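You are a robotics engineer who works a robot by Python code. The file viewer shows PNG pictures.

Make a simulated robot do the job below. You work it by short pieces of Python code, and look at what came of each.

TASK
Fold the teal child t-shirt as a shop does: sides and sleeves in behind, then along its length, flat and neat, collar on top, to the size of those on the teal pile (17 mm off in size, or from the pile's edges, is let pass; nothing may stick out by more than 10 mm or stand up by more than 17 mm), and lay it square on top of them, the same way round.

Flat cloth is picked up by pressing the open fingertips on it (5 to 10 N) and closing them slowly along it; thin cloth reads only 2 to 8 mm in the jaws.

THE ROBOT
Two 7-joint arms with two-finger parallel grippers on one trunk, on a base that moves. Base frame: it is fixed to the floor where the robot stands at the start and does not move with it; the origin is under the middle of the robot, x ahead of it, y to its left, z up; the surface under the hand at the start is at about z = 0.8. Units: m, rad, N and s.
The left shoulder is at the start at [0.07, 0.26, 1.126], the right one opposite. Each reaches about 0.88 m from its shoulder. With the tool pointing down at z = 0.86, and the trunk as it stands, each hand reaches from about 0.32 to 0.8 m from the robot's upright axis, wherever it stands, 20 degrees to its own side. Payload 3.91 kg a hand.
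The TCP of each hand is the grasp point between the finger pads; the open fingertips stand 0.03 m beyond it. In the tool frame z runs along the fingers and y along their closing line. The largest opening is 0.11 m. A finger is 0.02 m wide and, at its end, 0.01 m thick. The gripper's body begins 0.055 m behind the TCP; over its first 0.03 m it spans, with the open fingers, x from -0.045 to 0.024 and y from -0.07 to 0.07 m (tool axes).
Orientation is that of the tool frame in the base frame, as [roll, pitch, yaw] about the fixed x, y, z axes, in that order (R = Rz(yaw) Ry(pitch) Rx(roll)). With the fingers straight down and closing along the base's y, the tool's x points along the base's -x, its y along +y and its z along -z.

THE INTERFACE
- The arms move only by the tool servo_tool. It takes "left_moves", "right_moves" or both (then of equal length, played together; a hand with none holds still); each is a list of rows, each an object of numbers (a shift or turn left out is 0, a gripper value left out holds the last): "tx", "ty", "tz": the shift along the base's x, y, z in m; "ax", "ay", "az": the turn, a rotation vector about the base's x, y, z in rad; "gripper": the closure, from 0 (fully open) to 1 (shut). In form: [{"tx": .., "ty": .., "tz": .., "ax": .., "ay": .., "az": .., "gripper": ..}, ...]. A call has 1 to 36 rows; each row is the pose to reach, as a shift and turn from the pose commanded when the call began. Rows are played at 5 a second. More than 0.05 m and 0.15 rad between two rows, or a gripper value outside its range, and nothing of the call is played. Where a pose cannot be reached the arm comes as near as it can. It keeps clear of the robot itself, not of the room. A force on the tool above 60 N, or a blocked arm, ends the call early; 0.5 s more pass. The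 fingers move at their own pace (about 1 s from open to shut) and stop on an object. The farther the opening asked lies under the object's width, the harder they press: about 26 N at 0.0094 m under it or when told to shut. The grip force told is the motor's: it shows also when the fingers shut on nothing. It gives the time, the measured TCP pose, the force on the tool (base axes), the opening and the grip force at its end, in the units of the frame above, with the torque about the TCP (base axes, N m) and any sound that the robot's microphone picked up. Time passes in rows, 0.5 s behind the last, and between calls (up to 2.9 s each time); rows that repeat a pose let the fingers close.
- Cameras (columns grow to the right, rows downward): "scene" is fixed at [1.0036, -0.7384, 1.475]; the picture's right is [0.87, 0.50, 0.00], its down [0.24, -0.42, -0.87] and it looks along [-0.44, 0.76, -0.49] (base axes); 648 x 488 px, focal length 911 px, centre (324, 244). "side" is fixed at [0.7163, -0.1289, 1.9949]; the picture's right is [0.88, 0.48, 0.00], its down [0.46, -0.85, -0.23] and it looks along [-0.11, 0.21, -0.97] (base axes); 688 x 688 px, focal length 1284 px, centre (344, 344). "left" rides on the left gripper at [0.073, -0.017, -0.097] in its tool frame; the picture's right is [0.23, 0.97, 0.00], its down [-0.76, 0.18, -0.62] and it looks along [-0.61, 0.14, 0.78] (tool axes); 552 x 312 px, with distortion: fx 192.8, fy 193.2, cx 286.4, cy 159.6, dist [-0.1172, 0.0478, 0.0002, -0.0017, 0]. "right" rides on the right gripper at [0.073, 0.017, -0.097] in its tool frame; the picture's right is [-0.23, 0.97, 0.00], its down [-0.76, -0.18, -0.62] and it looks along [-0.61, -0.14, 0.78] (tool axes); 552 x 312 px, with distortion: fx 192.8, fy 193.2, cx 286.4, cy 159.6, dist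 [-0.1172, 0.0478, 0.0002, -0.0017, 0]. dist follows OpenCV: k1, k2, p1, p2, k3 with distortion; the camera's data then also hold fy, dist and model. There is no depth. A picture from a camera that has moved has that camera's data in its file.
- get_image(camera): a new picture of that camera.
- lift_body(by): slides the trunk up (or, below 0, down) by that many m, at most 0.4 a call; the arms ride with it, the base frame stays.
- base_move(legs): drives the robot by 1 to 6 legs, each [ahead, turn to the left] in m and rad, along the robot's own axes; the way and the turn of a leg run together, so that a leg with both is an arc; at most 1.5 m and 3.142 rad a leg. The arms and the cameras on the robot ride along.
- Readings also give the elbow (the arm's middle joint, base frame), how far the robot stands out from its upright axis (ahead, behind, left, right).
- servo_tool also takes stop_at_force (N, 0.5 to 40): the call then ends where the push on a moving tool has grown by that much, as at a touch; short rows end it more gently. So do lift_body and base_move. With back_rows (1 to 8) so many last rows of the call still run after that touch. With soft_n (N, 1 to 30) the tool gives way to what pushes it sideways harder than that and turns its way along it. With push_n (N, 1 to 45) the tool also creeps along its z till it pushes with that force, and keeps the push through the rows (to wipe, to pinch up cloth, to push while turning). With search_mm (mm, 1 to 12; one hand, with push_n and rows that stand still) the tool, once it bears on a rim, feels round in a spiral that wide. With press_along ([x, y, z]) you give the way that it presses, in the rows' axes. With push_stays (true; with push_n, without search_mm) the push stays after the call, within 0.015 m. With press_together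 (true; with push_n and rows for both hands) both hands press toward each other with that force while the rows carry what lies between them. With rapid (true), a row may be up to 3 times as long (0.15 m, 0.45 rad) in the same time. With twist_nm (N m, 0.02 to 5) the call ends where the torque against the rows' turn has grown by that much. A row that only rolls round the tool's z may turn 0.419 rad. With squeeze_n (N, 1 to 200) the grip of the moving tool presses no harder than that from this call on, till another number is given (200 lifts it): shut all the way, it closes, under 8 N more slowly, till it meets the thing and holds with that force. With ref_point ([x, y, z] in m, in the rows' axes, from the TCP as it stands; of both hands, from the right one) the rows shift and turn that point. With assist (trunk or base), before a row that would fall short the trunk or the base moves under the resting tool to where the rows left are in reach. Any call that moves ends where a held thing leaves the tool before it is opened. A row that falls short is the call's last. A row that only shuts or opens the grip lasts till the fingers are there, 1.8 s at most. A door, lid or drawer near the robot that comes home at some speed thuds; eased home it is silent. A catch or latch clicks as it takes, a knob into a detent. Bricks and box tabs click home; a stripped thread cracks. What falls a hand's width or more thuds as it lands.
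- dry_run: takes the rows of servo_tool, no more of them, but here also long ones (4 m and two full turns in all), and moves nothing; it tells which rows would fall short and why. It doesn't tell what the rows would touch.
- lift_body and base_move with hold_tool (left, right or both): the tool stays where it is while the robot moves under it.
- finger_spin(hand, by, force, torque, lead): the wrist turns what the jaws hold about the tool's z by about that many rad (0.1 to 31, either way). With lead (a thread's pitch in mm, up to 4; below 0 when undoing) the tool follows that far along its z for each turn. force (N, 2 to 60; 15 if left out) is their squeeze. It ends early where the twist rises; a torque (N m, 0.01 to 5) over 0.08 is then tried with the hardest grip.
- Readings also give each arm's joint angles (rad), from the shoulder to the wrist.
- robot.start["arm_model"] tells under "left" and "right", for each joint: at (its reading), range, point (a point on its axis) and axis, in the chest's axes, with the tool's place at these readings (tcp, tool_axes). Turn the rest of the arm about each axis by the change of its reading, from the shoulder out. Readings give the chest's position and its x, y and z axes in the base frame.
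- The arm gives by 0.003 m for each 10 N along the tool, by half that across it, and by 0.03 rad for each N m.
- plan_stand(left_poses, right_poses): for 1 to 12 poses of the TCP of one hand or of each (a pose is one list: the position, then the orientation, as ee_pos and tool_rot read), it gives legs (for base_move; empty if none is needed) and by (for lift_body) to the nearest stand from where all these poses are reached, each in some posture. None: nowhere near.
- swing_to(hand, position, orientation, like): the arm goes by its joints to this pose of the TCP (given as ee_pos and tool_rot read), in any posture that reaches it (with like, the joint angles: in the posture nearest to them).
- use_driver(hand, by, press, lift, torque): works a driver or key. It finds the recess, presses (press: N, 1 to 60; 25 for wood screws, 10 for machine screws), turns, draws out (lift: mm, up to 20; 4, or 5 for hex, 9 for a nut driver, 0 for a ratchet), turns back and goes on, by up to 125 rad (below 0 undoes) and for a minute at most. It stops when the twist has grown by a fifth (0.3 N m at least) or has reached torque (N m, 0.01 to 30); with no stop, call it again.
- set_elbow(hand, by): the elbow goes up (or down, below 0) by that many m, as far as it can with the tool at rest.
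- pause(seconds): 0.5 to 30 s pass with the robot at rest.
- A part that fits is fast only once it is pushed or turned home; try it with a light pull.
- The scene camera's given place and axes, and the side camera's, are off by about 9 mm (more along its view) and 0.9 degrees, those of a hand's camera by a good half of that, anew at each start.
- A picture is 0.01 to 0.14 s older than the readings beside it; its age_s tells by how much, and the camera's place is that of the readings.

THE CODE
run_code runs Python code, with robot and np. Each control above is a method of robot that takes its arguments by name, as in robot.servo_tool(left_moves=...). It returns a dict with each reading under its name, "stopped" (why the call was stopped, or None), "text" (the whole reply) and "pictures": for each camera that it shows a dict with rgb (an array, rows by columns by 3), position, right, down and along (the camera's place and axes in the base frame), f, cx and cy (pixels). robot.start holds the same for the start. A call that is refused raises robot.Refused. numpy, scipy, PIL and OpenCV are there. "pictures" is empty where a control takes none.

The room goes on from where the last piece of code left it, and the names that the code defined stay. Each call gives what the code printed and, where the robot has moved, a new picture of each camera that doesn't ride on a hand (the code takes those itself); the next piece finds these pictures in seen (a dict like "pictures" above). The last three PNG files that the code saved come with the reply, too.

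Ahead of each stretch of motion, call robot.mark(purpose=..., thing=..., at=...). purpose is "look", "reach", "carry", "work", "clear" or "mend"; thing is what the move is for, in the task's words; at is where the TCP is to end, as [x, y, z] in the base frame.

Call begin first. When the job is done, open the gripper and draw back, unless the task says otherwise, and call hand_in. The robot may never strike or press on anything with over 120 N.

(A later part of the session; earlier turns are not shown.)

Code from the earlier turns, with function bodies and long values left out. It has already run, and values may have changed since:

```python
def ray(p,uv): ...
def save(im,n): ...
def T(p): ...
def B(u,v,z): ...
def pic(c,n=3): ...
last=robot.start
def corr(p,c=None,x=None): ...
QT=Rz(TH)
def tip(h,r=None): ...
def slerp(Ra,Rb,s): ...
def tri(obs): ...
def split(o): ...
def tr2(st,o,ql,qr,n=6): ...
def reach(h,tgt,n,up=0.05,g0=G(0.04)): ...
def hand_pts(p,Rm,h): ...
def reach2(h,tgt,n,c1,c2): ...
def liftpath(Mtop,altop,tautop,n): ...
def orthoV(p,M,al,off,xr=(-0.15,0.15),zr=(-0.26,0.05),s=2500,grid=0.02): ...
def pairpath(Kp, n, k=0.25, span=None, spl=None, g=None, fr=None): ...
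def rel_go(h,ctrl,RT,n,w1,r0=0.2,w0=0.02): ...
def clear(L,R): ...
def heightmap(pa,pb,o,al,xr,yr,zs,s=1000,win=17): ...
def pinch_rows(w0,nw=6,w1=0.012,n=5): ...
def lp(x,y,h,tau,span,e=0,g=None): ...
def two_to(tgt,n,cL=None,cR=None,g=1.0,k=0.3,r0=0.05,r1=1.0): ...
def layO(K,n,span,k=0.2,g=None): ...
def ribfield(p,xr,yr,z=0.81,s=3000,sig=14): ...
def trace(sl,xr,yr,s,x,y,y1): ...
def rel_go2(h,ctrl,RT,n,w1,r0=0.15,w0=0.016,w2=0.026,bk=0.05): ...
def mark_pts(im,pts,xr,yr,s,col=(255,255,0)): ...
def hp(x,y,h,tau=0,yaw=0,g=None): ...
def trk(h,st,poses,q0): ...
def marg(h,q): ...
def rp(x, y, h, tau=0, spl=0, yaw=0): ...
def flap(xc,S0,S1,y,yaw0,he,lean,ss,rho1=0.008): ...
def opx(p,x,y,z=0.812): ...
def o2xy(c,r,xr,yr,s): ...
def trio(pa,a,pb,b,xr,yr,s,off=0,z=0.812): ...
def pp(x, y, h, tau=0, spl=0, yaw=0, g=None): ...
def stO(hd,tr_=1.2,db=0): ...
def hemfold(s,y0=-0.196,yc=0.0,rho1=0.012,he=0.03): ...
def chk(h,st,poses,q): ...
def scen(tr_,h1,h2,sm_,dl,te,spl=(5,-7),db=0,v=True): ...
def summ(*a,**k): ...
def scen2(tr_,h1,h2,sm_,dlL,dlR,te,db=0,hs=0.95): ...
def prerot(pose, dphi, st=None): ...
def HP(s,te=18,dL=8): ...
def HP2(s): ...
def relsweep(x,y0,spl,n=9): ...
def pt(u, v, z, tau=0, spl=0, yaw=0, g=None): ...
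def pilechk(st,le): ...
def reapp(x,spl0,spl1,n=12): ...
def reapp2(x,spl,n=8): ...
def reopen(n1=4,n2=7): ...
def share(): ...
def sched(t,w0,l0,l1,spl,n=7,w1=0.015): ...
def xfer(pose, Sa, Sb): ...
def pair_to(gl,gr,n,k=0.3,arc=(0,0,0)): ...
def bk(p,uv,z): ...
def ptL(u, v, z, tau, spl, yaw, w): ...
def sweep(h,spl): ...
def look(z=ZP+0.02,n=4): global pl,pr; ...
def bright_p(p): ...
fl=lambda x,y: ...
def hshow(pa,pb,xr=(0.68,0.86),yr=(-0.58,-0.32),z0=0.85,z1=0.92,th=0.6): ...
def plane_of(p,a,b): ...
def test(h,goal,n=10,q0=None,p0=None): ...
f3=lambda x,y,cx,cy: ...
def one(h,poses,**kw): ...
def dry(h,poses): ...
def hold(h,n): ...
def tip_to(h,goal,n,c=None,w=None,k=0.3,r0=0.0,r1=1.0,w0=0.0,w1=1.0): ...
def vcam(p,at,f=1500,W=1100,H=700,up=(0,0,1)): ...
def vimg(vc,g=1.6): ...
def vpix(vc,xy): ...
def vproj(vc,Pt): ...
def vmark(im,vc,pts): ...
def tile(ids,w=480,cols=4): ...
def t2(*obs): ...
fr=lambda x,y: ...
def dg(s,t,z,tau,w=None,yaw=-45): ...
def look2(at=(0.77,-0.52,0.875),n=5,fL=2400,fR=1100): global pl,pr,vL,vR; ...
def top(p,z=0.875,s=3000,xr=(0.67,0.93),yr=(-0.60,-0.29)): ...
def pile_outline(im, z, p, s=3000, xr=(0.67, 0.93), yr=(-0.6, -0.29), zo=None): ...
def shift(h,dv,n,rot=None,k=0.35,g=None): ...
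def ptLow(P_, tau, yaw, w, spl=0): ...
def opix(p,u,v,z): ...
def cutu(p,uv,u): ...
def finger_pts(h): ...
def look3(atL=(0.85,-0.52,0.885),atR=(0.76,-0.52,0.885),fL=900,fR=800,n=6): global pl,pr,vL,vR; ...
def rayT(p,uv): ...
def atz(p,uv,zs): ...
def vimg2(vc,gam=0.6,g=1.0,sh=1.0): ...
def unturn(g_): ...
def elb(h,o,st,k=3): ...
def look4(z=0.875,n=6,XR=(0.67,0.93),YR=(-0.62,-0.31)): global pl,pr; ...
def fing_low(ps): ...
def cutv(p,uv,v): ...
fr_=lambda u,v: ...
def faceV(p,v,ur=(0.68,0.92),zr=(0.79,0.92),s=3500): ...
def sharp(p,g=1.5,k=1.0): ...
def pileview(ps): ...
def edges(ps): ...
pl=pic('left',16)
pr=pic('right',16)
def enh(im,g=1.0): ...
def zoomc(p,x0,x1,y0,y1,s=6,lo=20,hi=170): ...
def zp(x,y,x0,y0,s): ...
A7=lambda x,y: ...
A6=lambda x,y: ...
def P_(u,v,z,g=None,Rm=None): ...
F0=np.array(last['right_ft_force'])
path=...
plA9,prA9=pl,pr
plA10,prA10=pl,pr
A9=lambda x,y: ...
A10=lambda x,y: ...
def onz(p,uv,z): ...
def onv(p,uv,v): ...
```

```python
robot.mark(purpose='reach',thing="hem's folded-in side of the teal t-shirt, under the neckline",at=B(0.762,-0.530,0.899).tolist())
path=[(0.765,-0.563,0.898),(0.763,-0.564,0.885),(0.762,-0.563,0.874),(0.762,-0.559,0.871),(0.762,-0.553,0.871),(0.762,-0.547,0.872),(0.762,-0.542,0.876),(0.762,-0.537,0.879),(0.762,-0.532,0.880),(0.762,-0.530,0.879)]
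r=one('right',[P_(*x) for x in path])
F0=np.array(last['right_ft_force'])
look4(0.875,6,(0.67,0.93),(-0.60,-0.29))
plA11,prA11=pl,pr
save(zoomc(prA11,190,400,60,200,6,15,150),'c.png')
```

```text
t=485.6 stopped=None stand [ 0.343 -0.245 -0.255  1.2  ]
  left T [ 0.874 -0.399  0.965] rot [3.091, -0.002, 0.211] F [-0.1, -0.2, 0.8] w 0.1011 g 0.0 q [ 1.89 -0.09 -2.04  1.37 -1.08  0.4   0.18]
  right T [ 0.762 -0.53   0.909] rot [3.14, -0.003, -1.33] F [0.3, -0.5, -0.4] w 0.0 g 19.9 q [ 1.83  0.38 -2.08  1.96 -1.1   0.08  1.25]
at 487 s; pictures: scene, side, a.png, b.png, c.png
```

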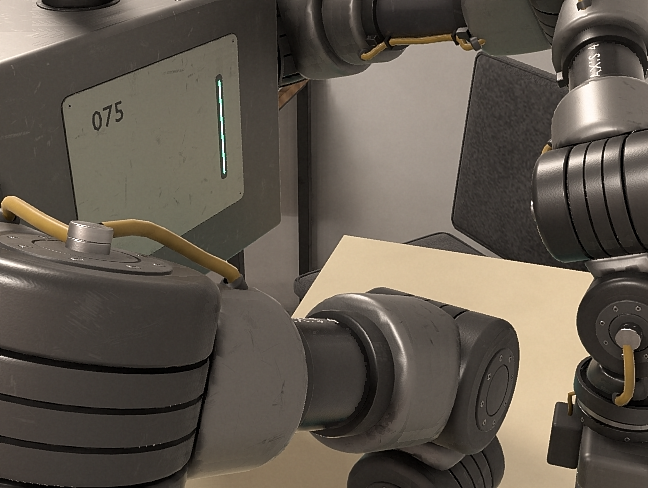

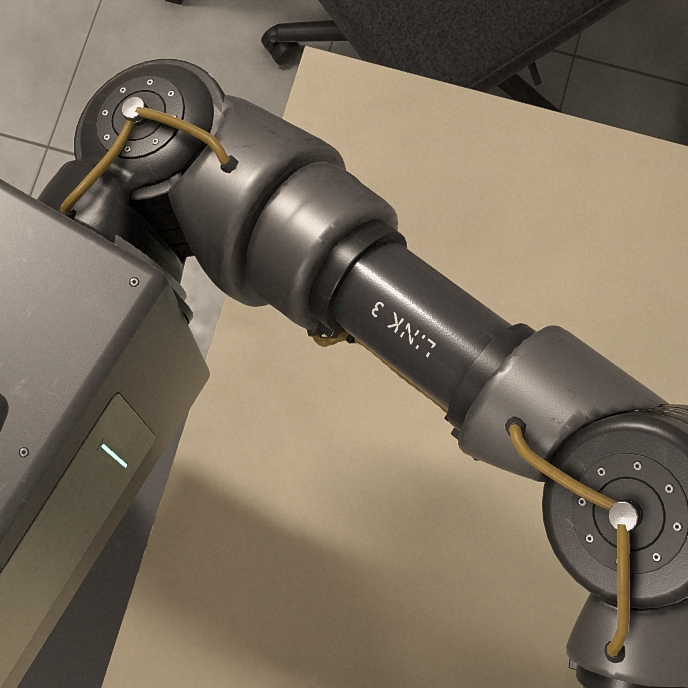

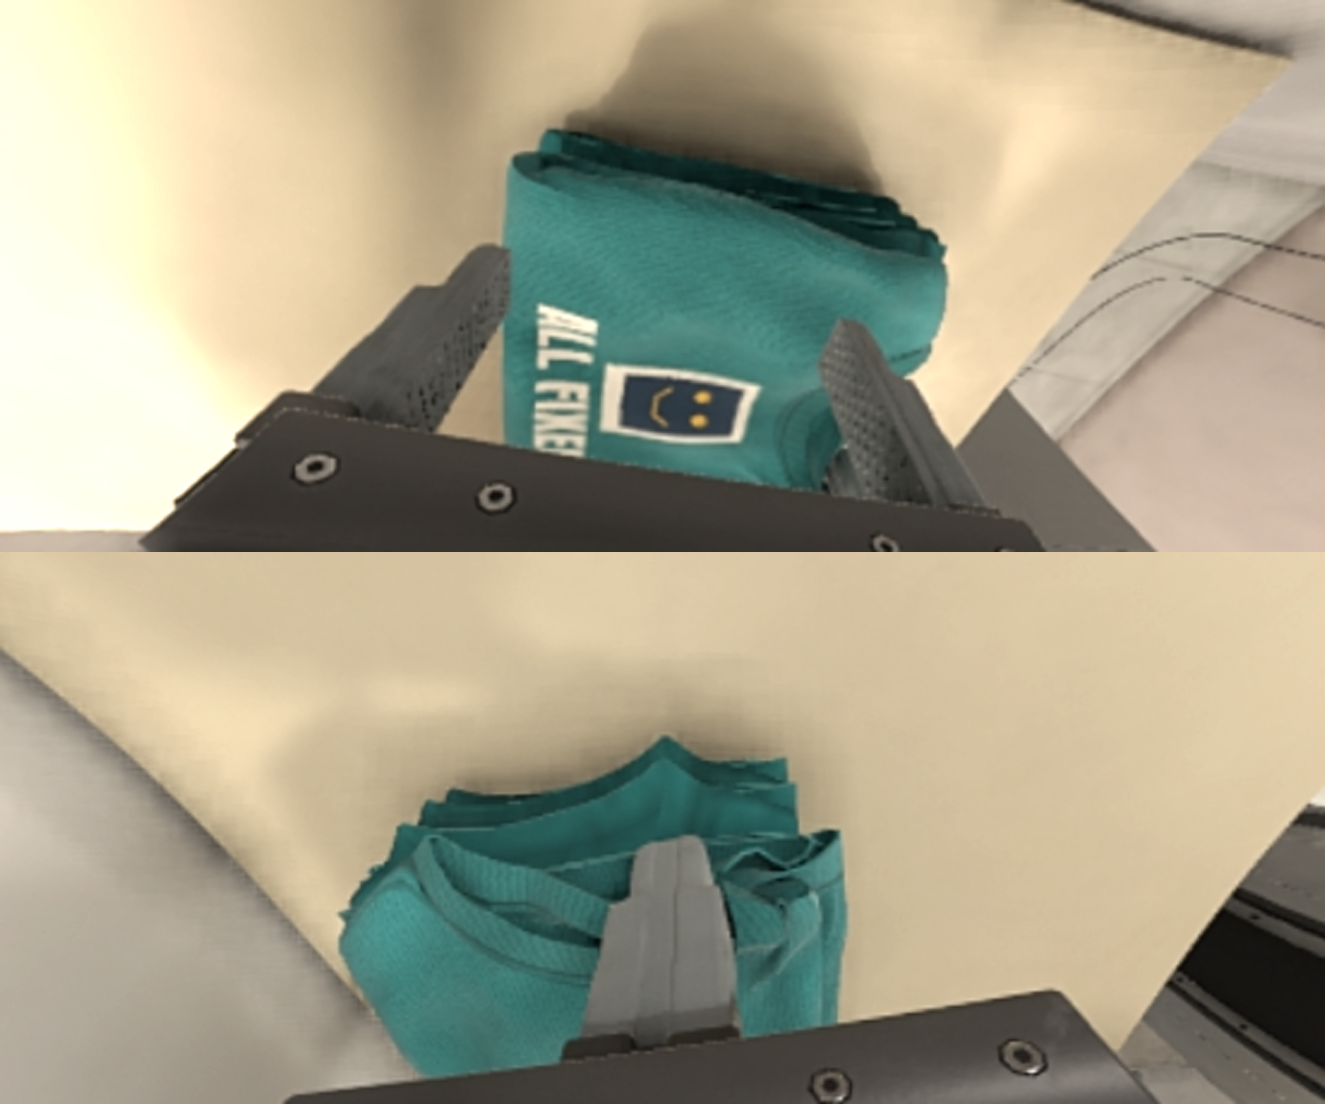

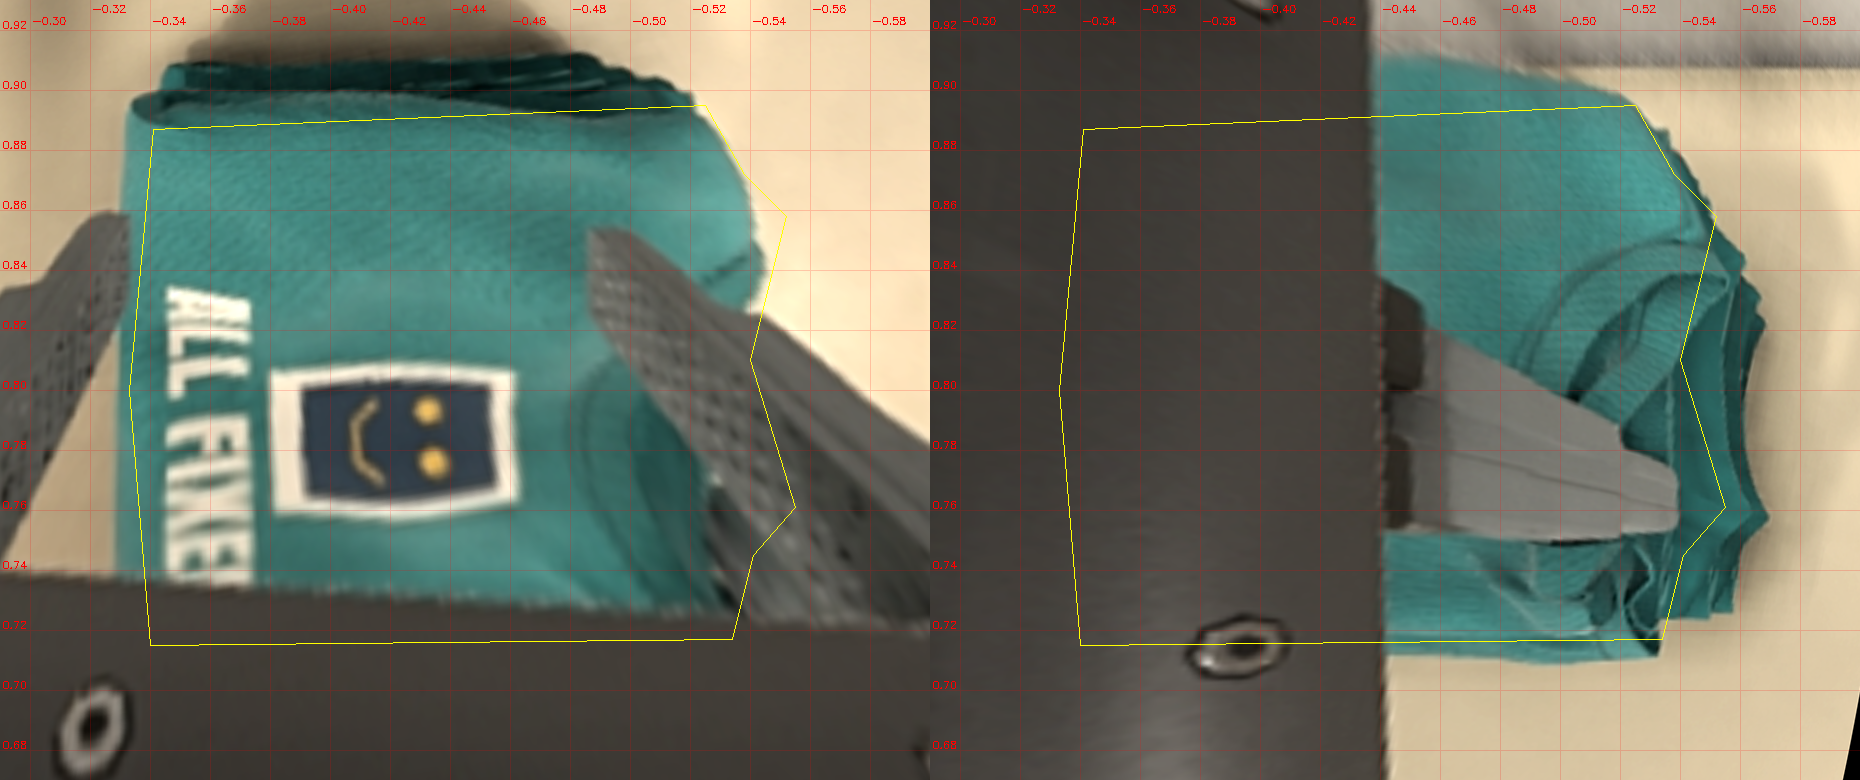

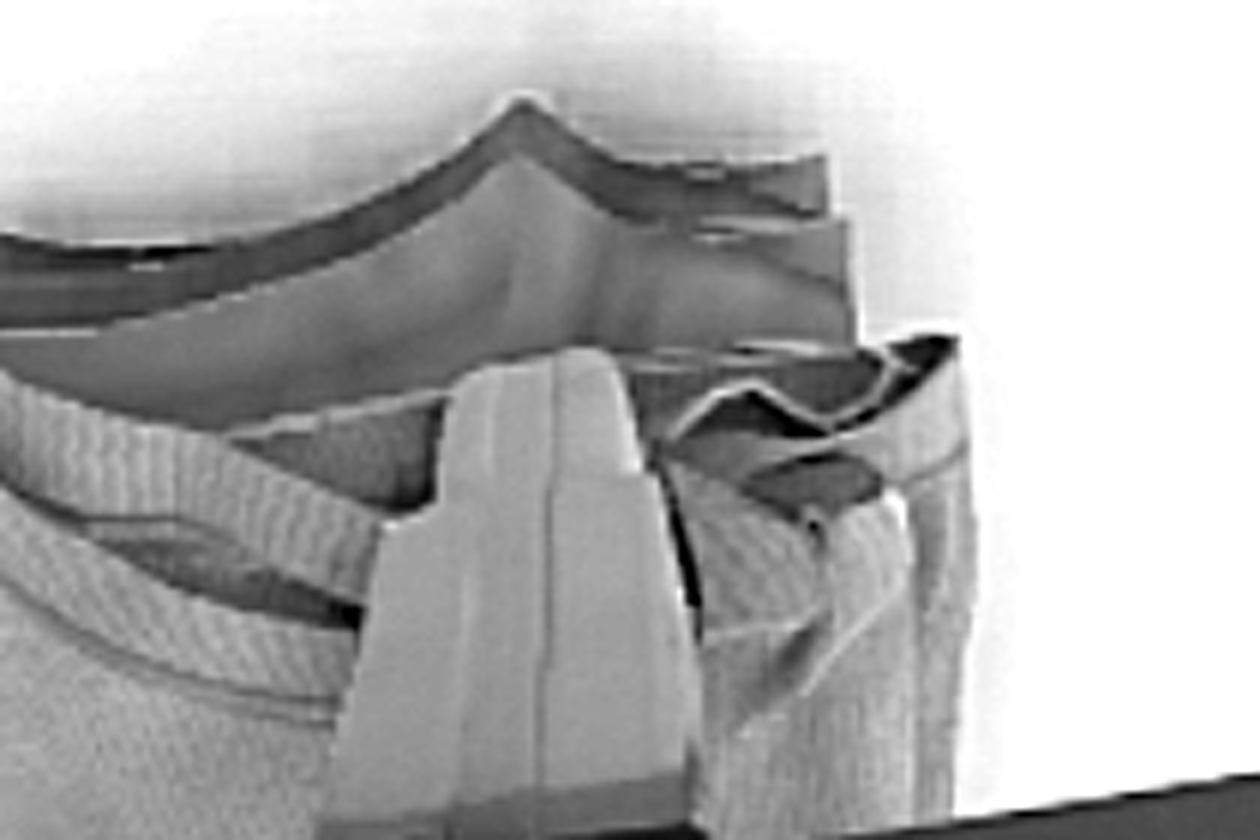

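```python
plA11,prA11=pic('left',16),pic('right',16)
save(zoomc(prA11,235,365,95,185,10,15,130),'a.png')
save(zoomc(plA11,305,385,145,215,14,10,150),'b.png')
A11=lambda x,y:(prA11,zp(x,y,190,60,6))
for n,xy in [('corner',(958,338)),('flap a',(830,435)),('flap b',(750,392)),('flap c',(665,440)),('panel edge',(650,362)),('panel edge far',(400,400))]:
    print(n,[onz(*A11(*xy),z) for z in (0.866,0.875,0.885)],onv(*A11(*xy),-0.531))
```

```text
corner [array([ 0.709, -0.527,  0.866]), array([ 0.711, -0.532,  0.875]), array([ 0.714, -0.537,  0.885])] [ 0.711 -0.531  0.873]
flap a [array([ 0.727, -0.515,  0.866]), array([ 0.728, -0.521,  0.875]), array([ 0.729, -0.527,  0.885])] [ 0.73  -0.531  0.891]
flap b [array([ 0.737, -0.524,  0.866]), array([ 0.737, -0.529,  0.875]), array([ 0.738, -0.535,  0.885])] [ 0.738 -0.531  0.878]
flap c [array([ 0.749, -0.519,  0.866]), array([ 0.749, -0.524,  0.875]), array([ 0.749, -0.53 ,  0.885])] [ 0.749 -0.531  0.886]
panel edge [array([ 0.749, -0.531,  0.866]), array([ 0.749, -0.536,  0.875]), array([ 0.749, -0.541,  0.885])] [ 0.749 -0.531  0.866]
panel edge far [array([ 0.783, -0.532,  0.866]), array([ 0.781, -0.537,  0.875]), array([ 0.778, -0.542,  0.885])] [ 0.784 -0.531  0.864]
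at 487 s; pictures: a.png, b.png
```

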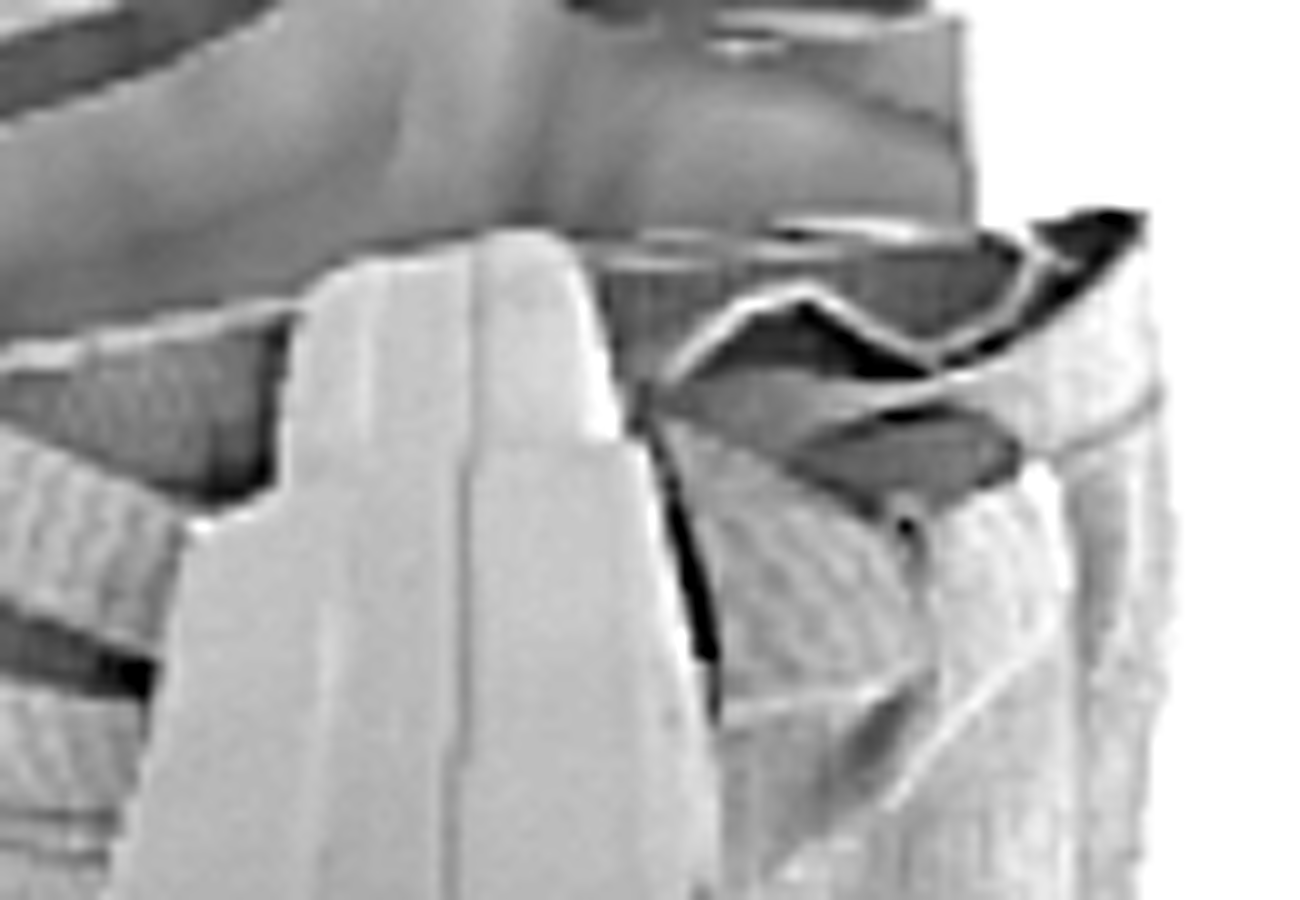

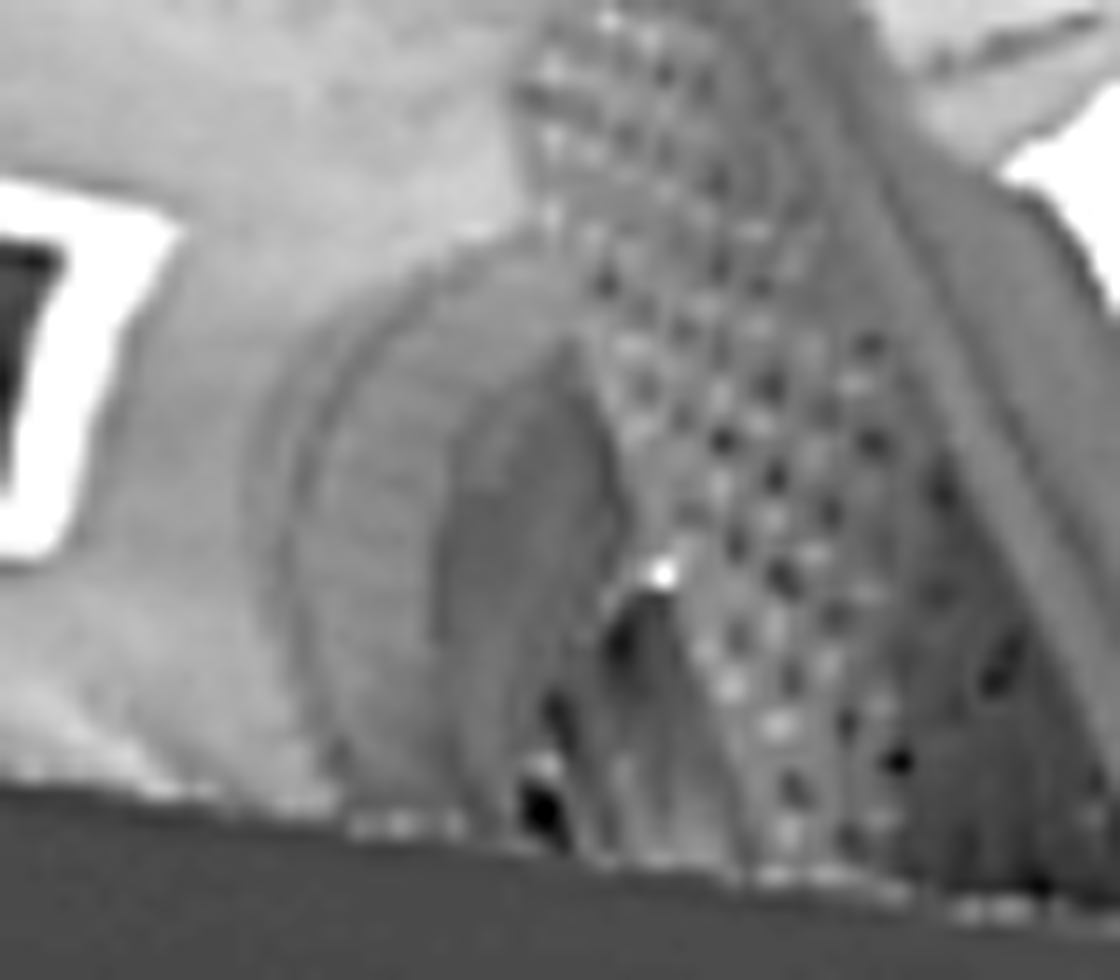

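```python
F0=np.array(last['right_ft_force'])
r=one('right',shift('right',(0,0.004,-0.0125),8,k=0.01),stop_at_force=1.5)
print(tip('right'),np.array(last['right_ft_force'])-F0)
plA12,prA12=pic('left',10),pic('right',10)
save(zoomc(prA12,190,400,60,200,6,15,140),'a.png')
```

```text
t=489.1 stopped=stopped in row 8 (right hand): the force on the tool changed by as much as was asked; the commanded pose now lies on the row's line, as far along as the tool got stand [ 0.343 -0.245 -0.255  1.2  ]
  left T [ 0.874 -0.399  0.965] rot [3.091, -0.002, 0.211] F [-0.1, -0.3, 1.0] w 0.1011 g 0.1 q [ 1.89 -0.09 -2.04  1.37 -1.08  0.4   0.18]
  right T [ 0.761 -0.528  0.9  ] rot [3.138, -0.003, -1.33] F [0.7, -0.5, 0.8] w 0.0 g 19.7 q [ 1.81  0.37 -2.09  1.95 -1.1   0.06  1.25]
[ 0.761 -0.528  0.87 ] [0.4 0.  1.2]
at 489 s; pictures: scene, side, a.png
```

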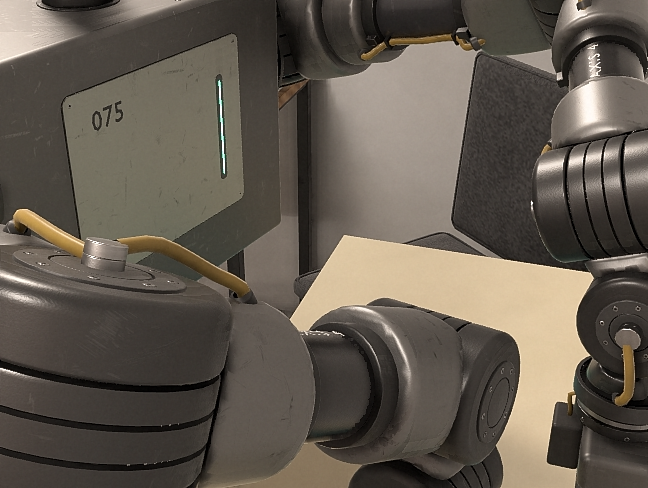

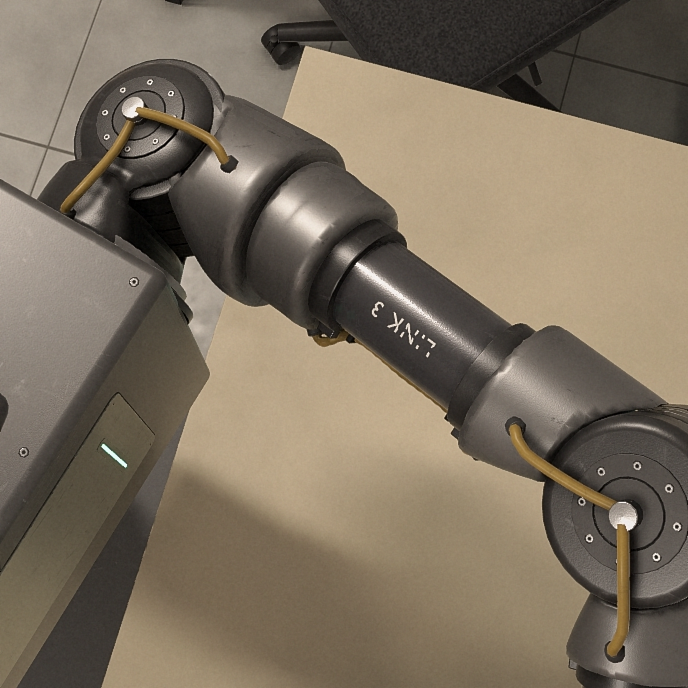

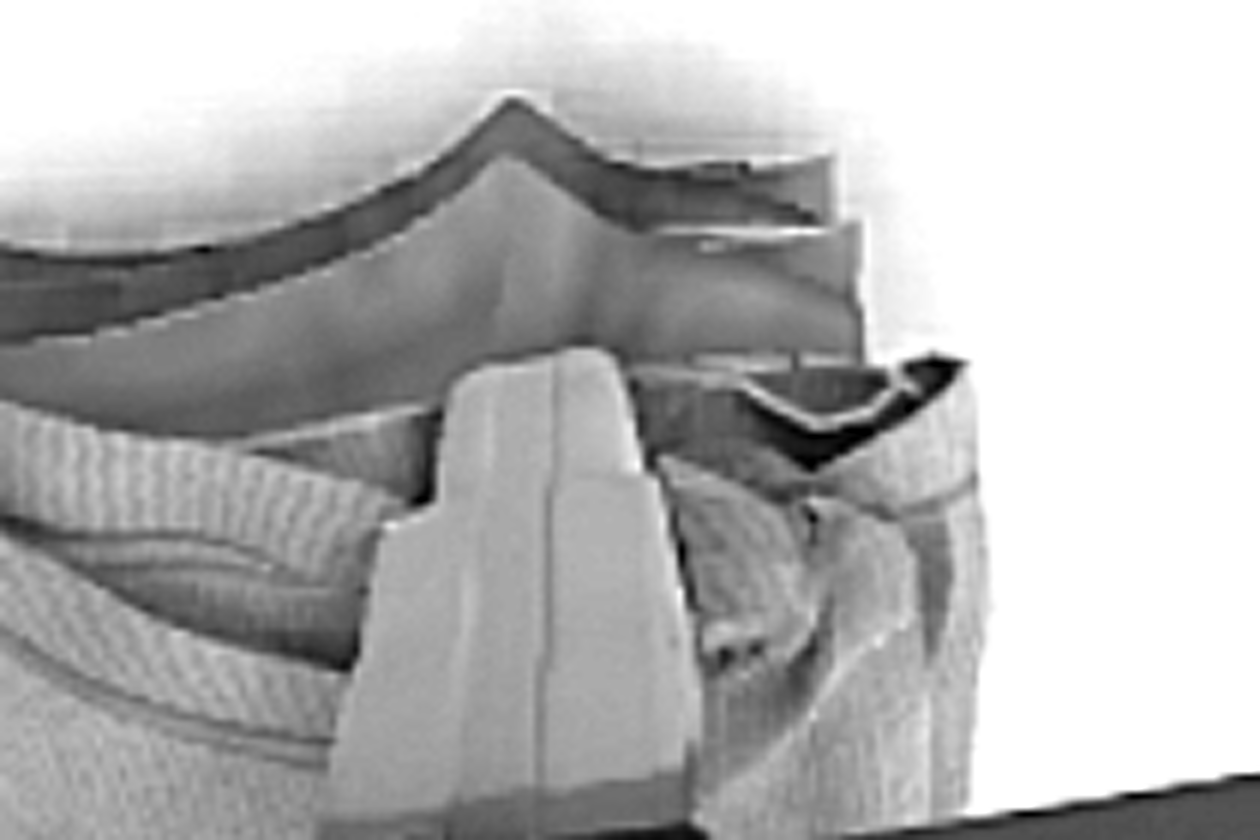

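```python
robot.mark(purpose='work',thing="hem's folded-in side of the teal t-shirt: draw it inward",at=B(0.782,-0.528,0.90).tolist())
r=one('right',shift('right',(0.013,0,-0.0003),5))
print(tip('right'),np.array(last['right_ft_force'])-F0)
look4(0.872,8,(0.67,0.93),(-0.60,-0.29))
plA13,prA13=pl,pr
save(zoomc(prA13,200,410,60,200,6,15,140),'c.png')
```

```text
t=490.3 stopped=None stand [ 0.343 -0.245 -0.255  1.2  ]
  left T [ 0.874 -0.399  0.965] rot [3.091, -0.002, 0.211] F [0.0, -0.3, 0.6] w 0.1011 g 0.2 q [ 1.89 -0.09 -2.04  1.37 -1.08  0.4   0.18]
  right T [ 0.774 -0.528  0.9  ] rot [3.138, -0.003, -1.33] F [0.2, -0.3, -0.7] w 0.0 g 19.5 q [ 1.81  0.36 -2.08  1.9  -1.1   0.08  1.22]
[ 0.774 -0.528  0.87 ] [-0.1  0.2 -0.3]
at 490 s; pictures: scene, side, a.png, b.png, c.png
```

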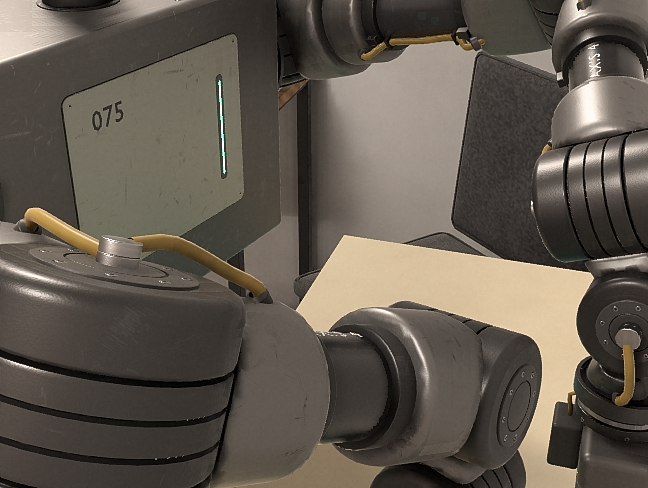

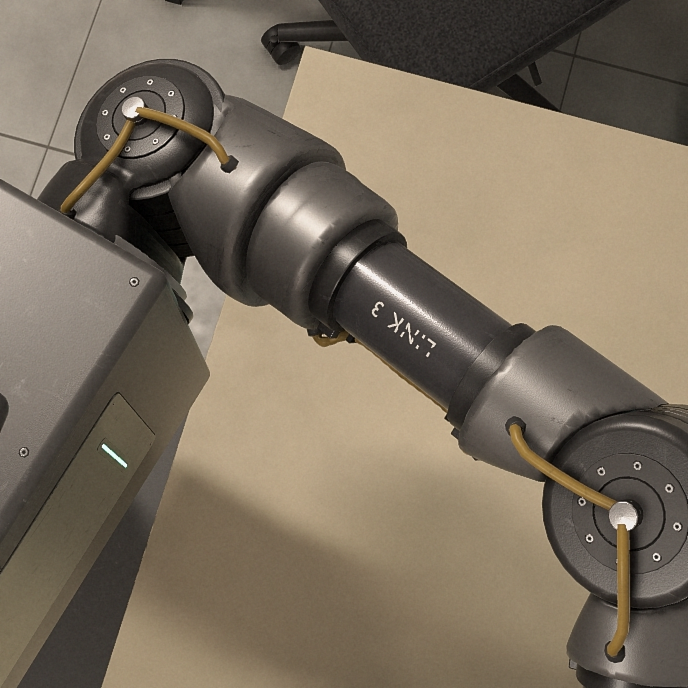

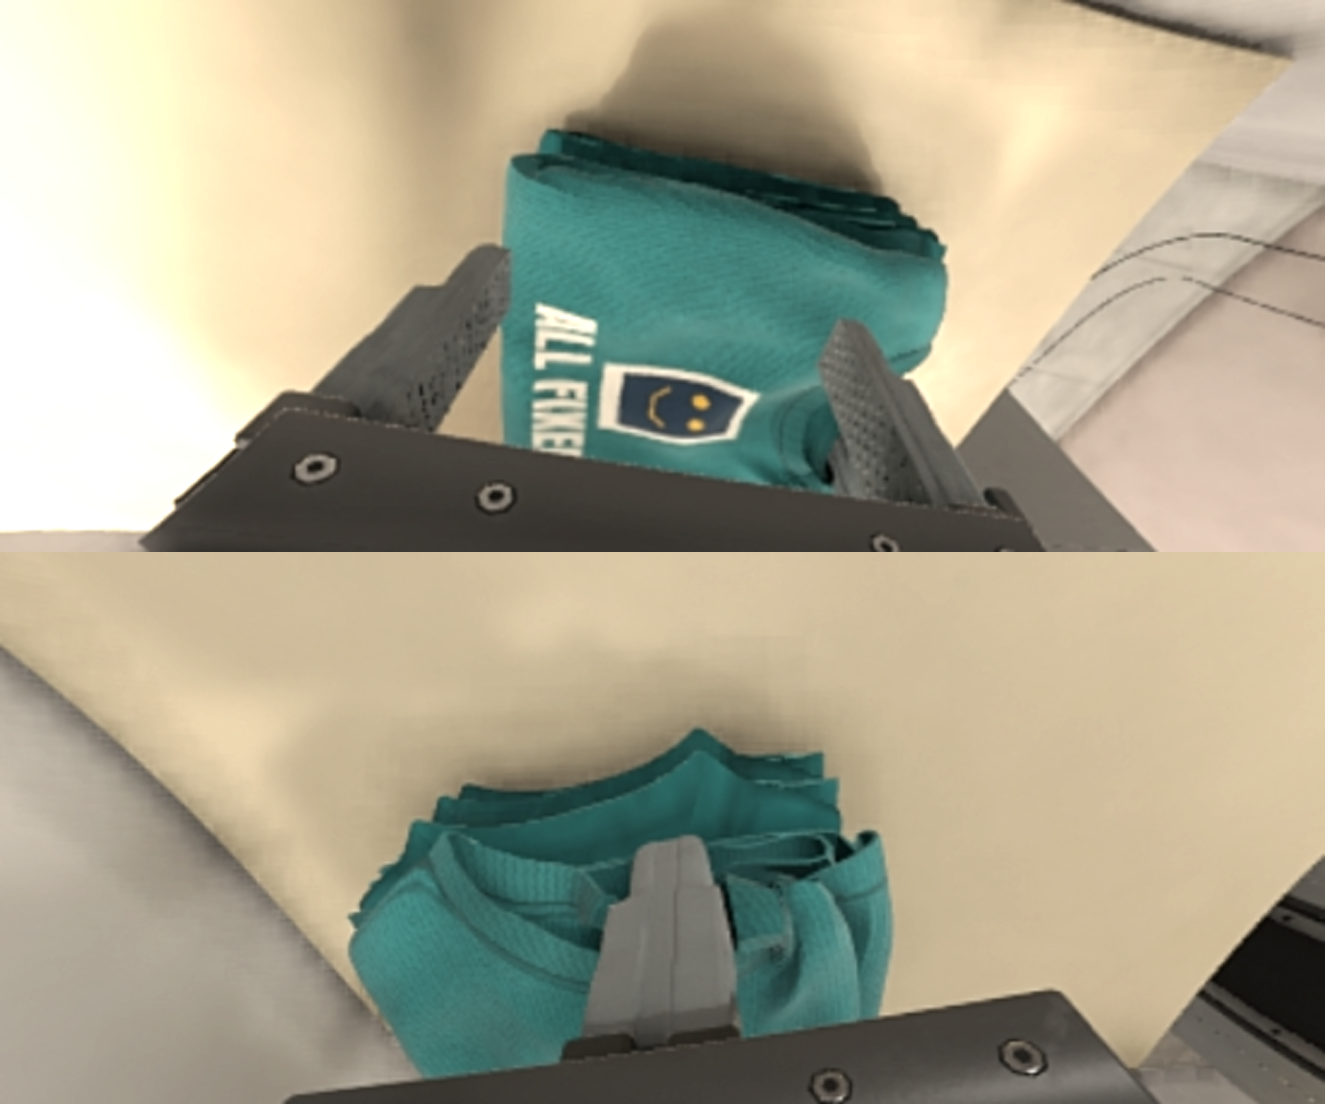

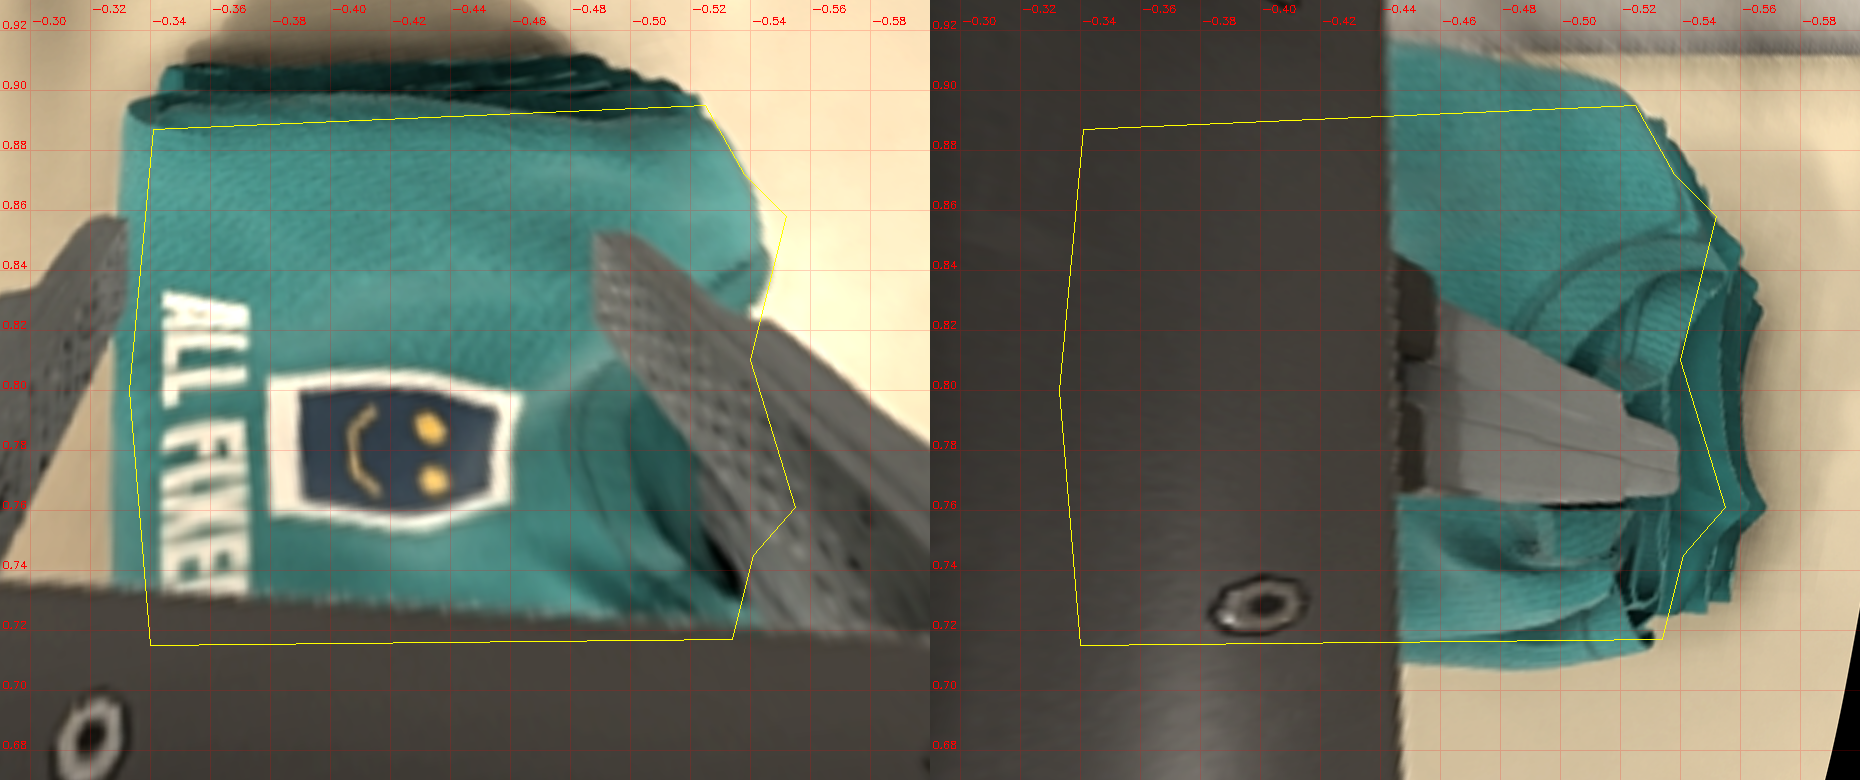

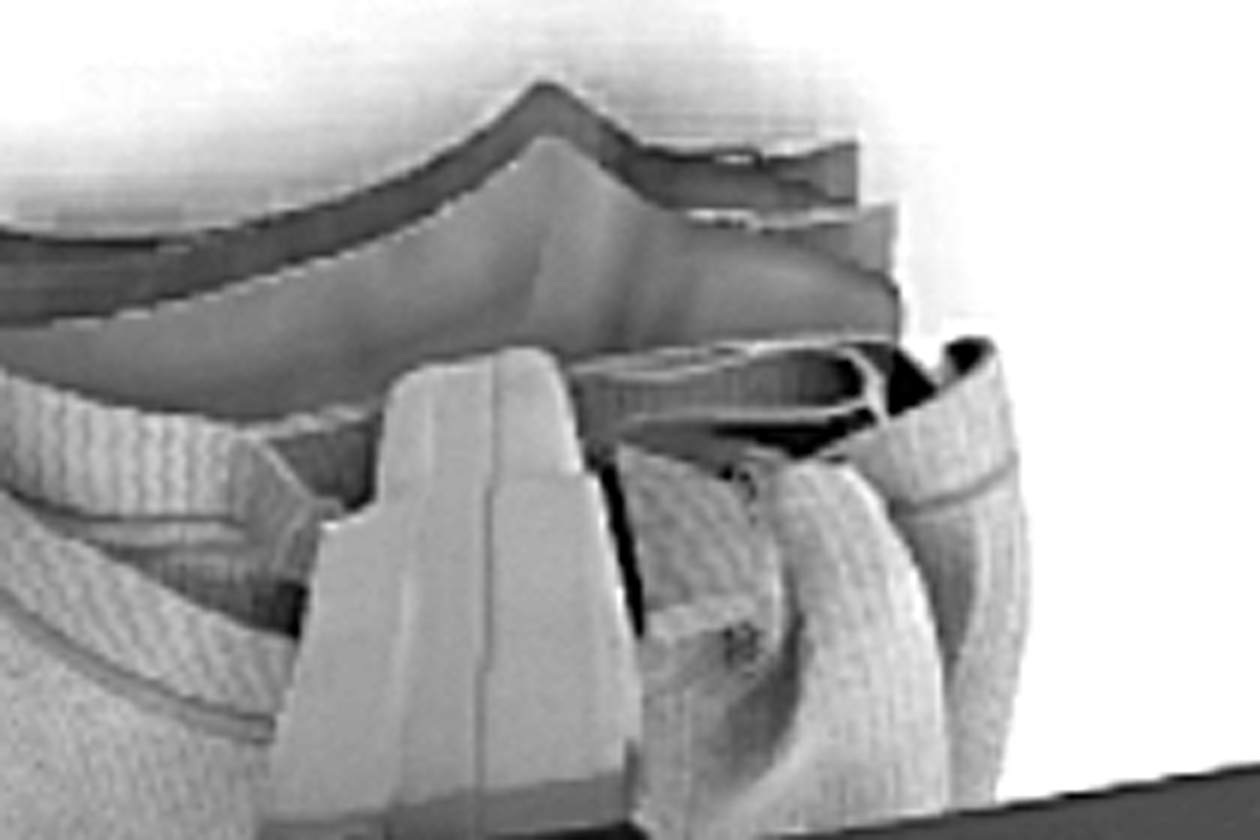

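```python
F1=np.array(last['right_ft_force'])
r=one('right',shift('right',(0,0.0015,-0.0035),5,k=0.01),stop_at_force=1.3)
print(tip('right').round(4),np.array(last['right_ft_force'])-F0)
plA14,prA14=pic('left',10),pic('right',10)
save(zoomc(prA14,200,410,60,200,6,15,140),'a.png')
```

```text
t=491.7 stopped=stopped in row 4 (right hand): the force on the tool changed by as much as was asked; the commanded pose now lies on the row's line, as far along as the tool got stand [ 0.343 -0.245 -0.255  1.2  ]
  left T [ 0.874 -0.399  0.965] rot [3.091, -0.002, 0.211] F [0.1, -0.2, 0.8] w 0.1011 g 0.1 q [ 1.89 -0.09 -2.04  1.37 -1.08  0.4   0.18]
  right T [ 0.775 -0.527  0.899] rot [3.138, -0.003, -1.33] F [0.3, -0.9, 0.4] w 0.0 g 19.0 q [ 1.8   0.36 -2.08  1.89 -1.1   0.08  1.22]
[ 0.775 -0.527  0.869] [ 0.  -0.4  0.8]
at 492 s; pictures: scene, side, a.png
```

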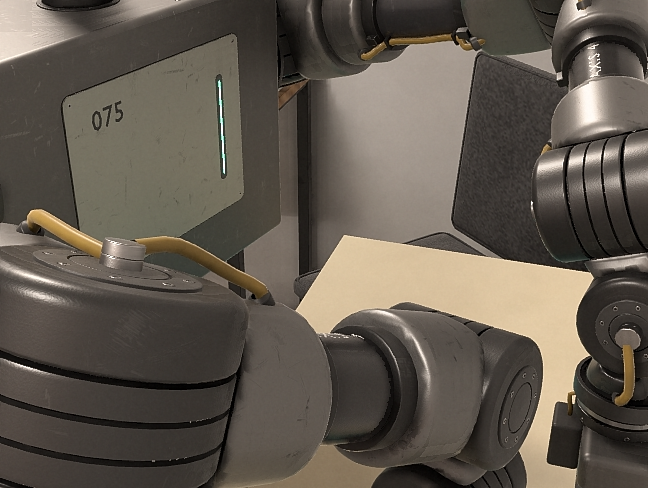

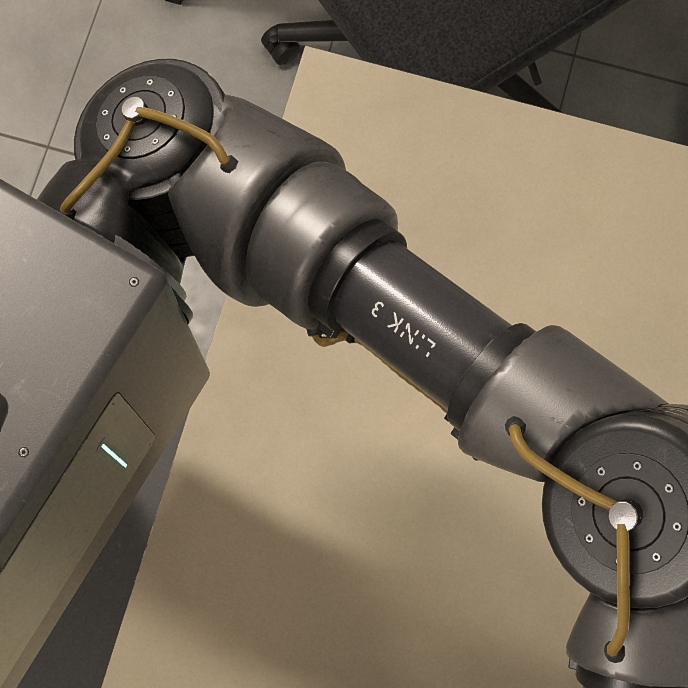

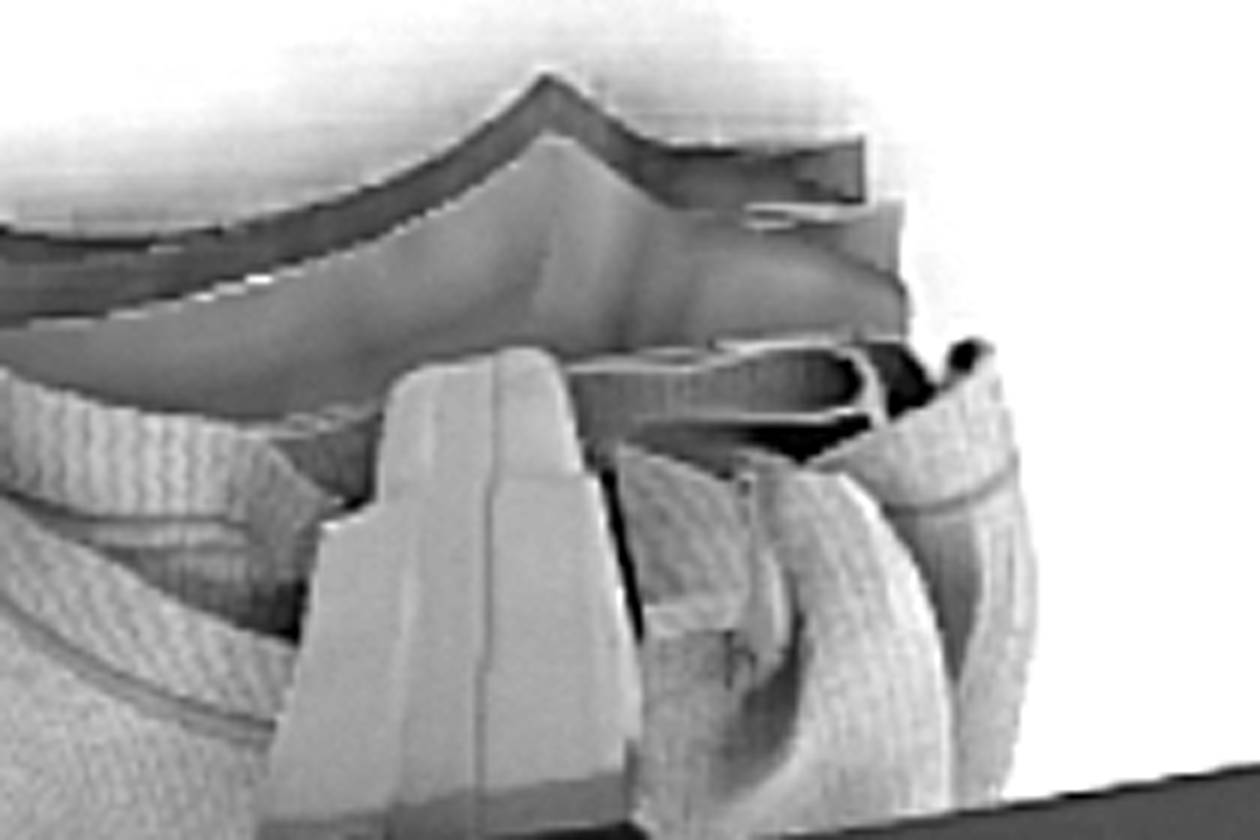

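```python
r=one('right',shift('right',(0.011,-0.002,-0.0007),5))
print(tip('right').round(4),np.array(last['right_ft_force'])-F0)
look4(0.872,8,(0.67,0.93),(-0.60,-0.29))
plA15,prA15=pl,pr
save(zoomc(prA15,210,420,60,200,6,15,140),'c.png')
```

```text
t=492.9 stopped=None stand [ 0.343 -0.245 -0.255  1.2  ]
  left T [ 0.874 -0.399  0.965] rot [3.091, -0.002, 0.211] F [-0.1, -0.2, 1.0] w 0.1011 g 0.1 q [ 1.89 -0.09 -2.04  1.37 -1.08  0.4   0.18]
  right T [ 0.786 -0.529  0.898] rot [3.138, -0.003, -1.33] F [0.4, -0.2, -0.6] w 0.0 g 19.8 q [ 1.8   0.35 -2.09  1.84 -1.1   0.09  1.18]
[ 0.786 -0.529  0.868] [ 0.1  0.3 -0.2]
at 493 s; pictures: scene, side, a.png, b.png, c.png
```

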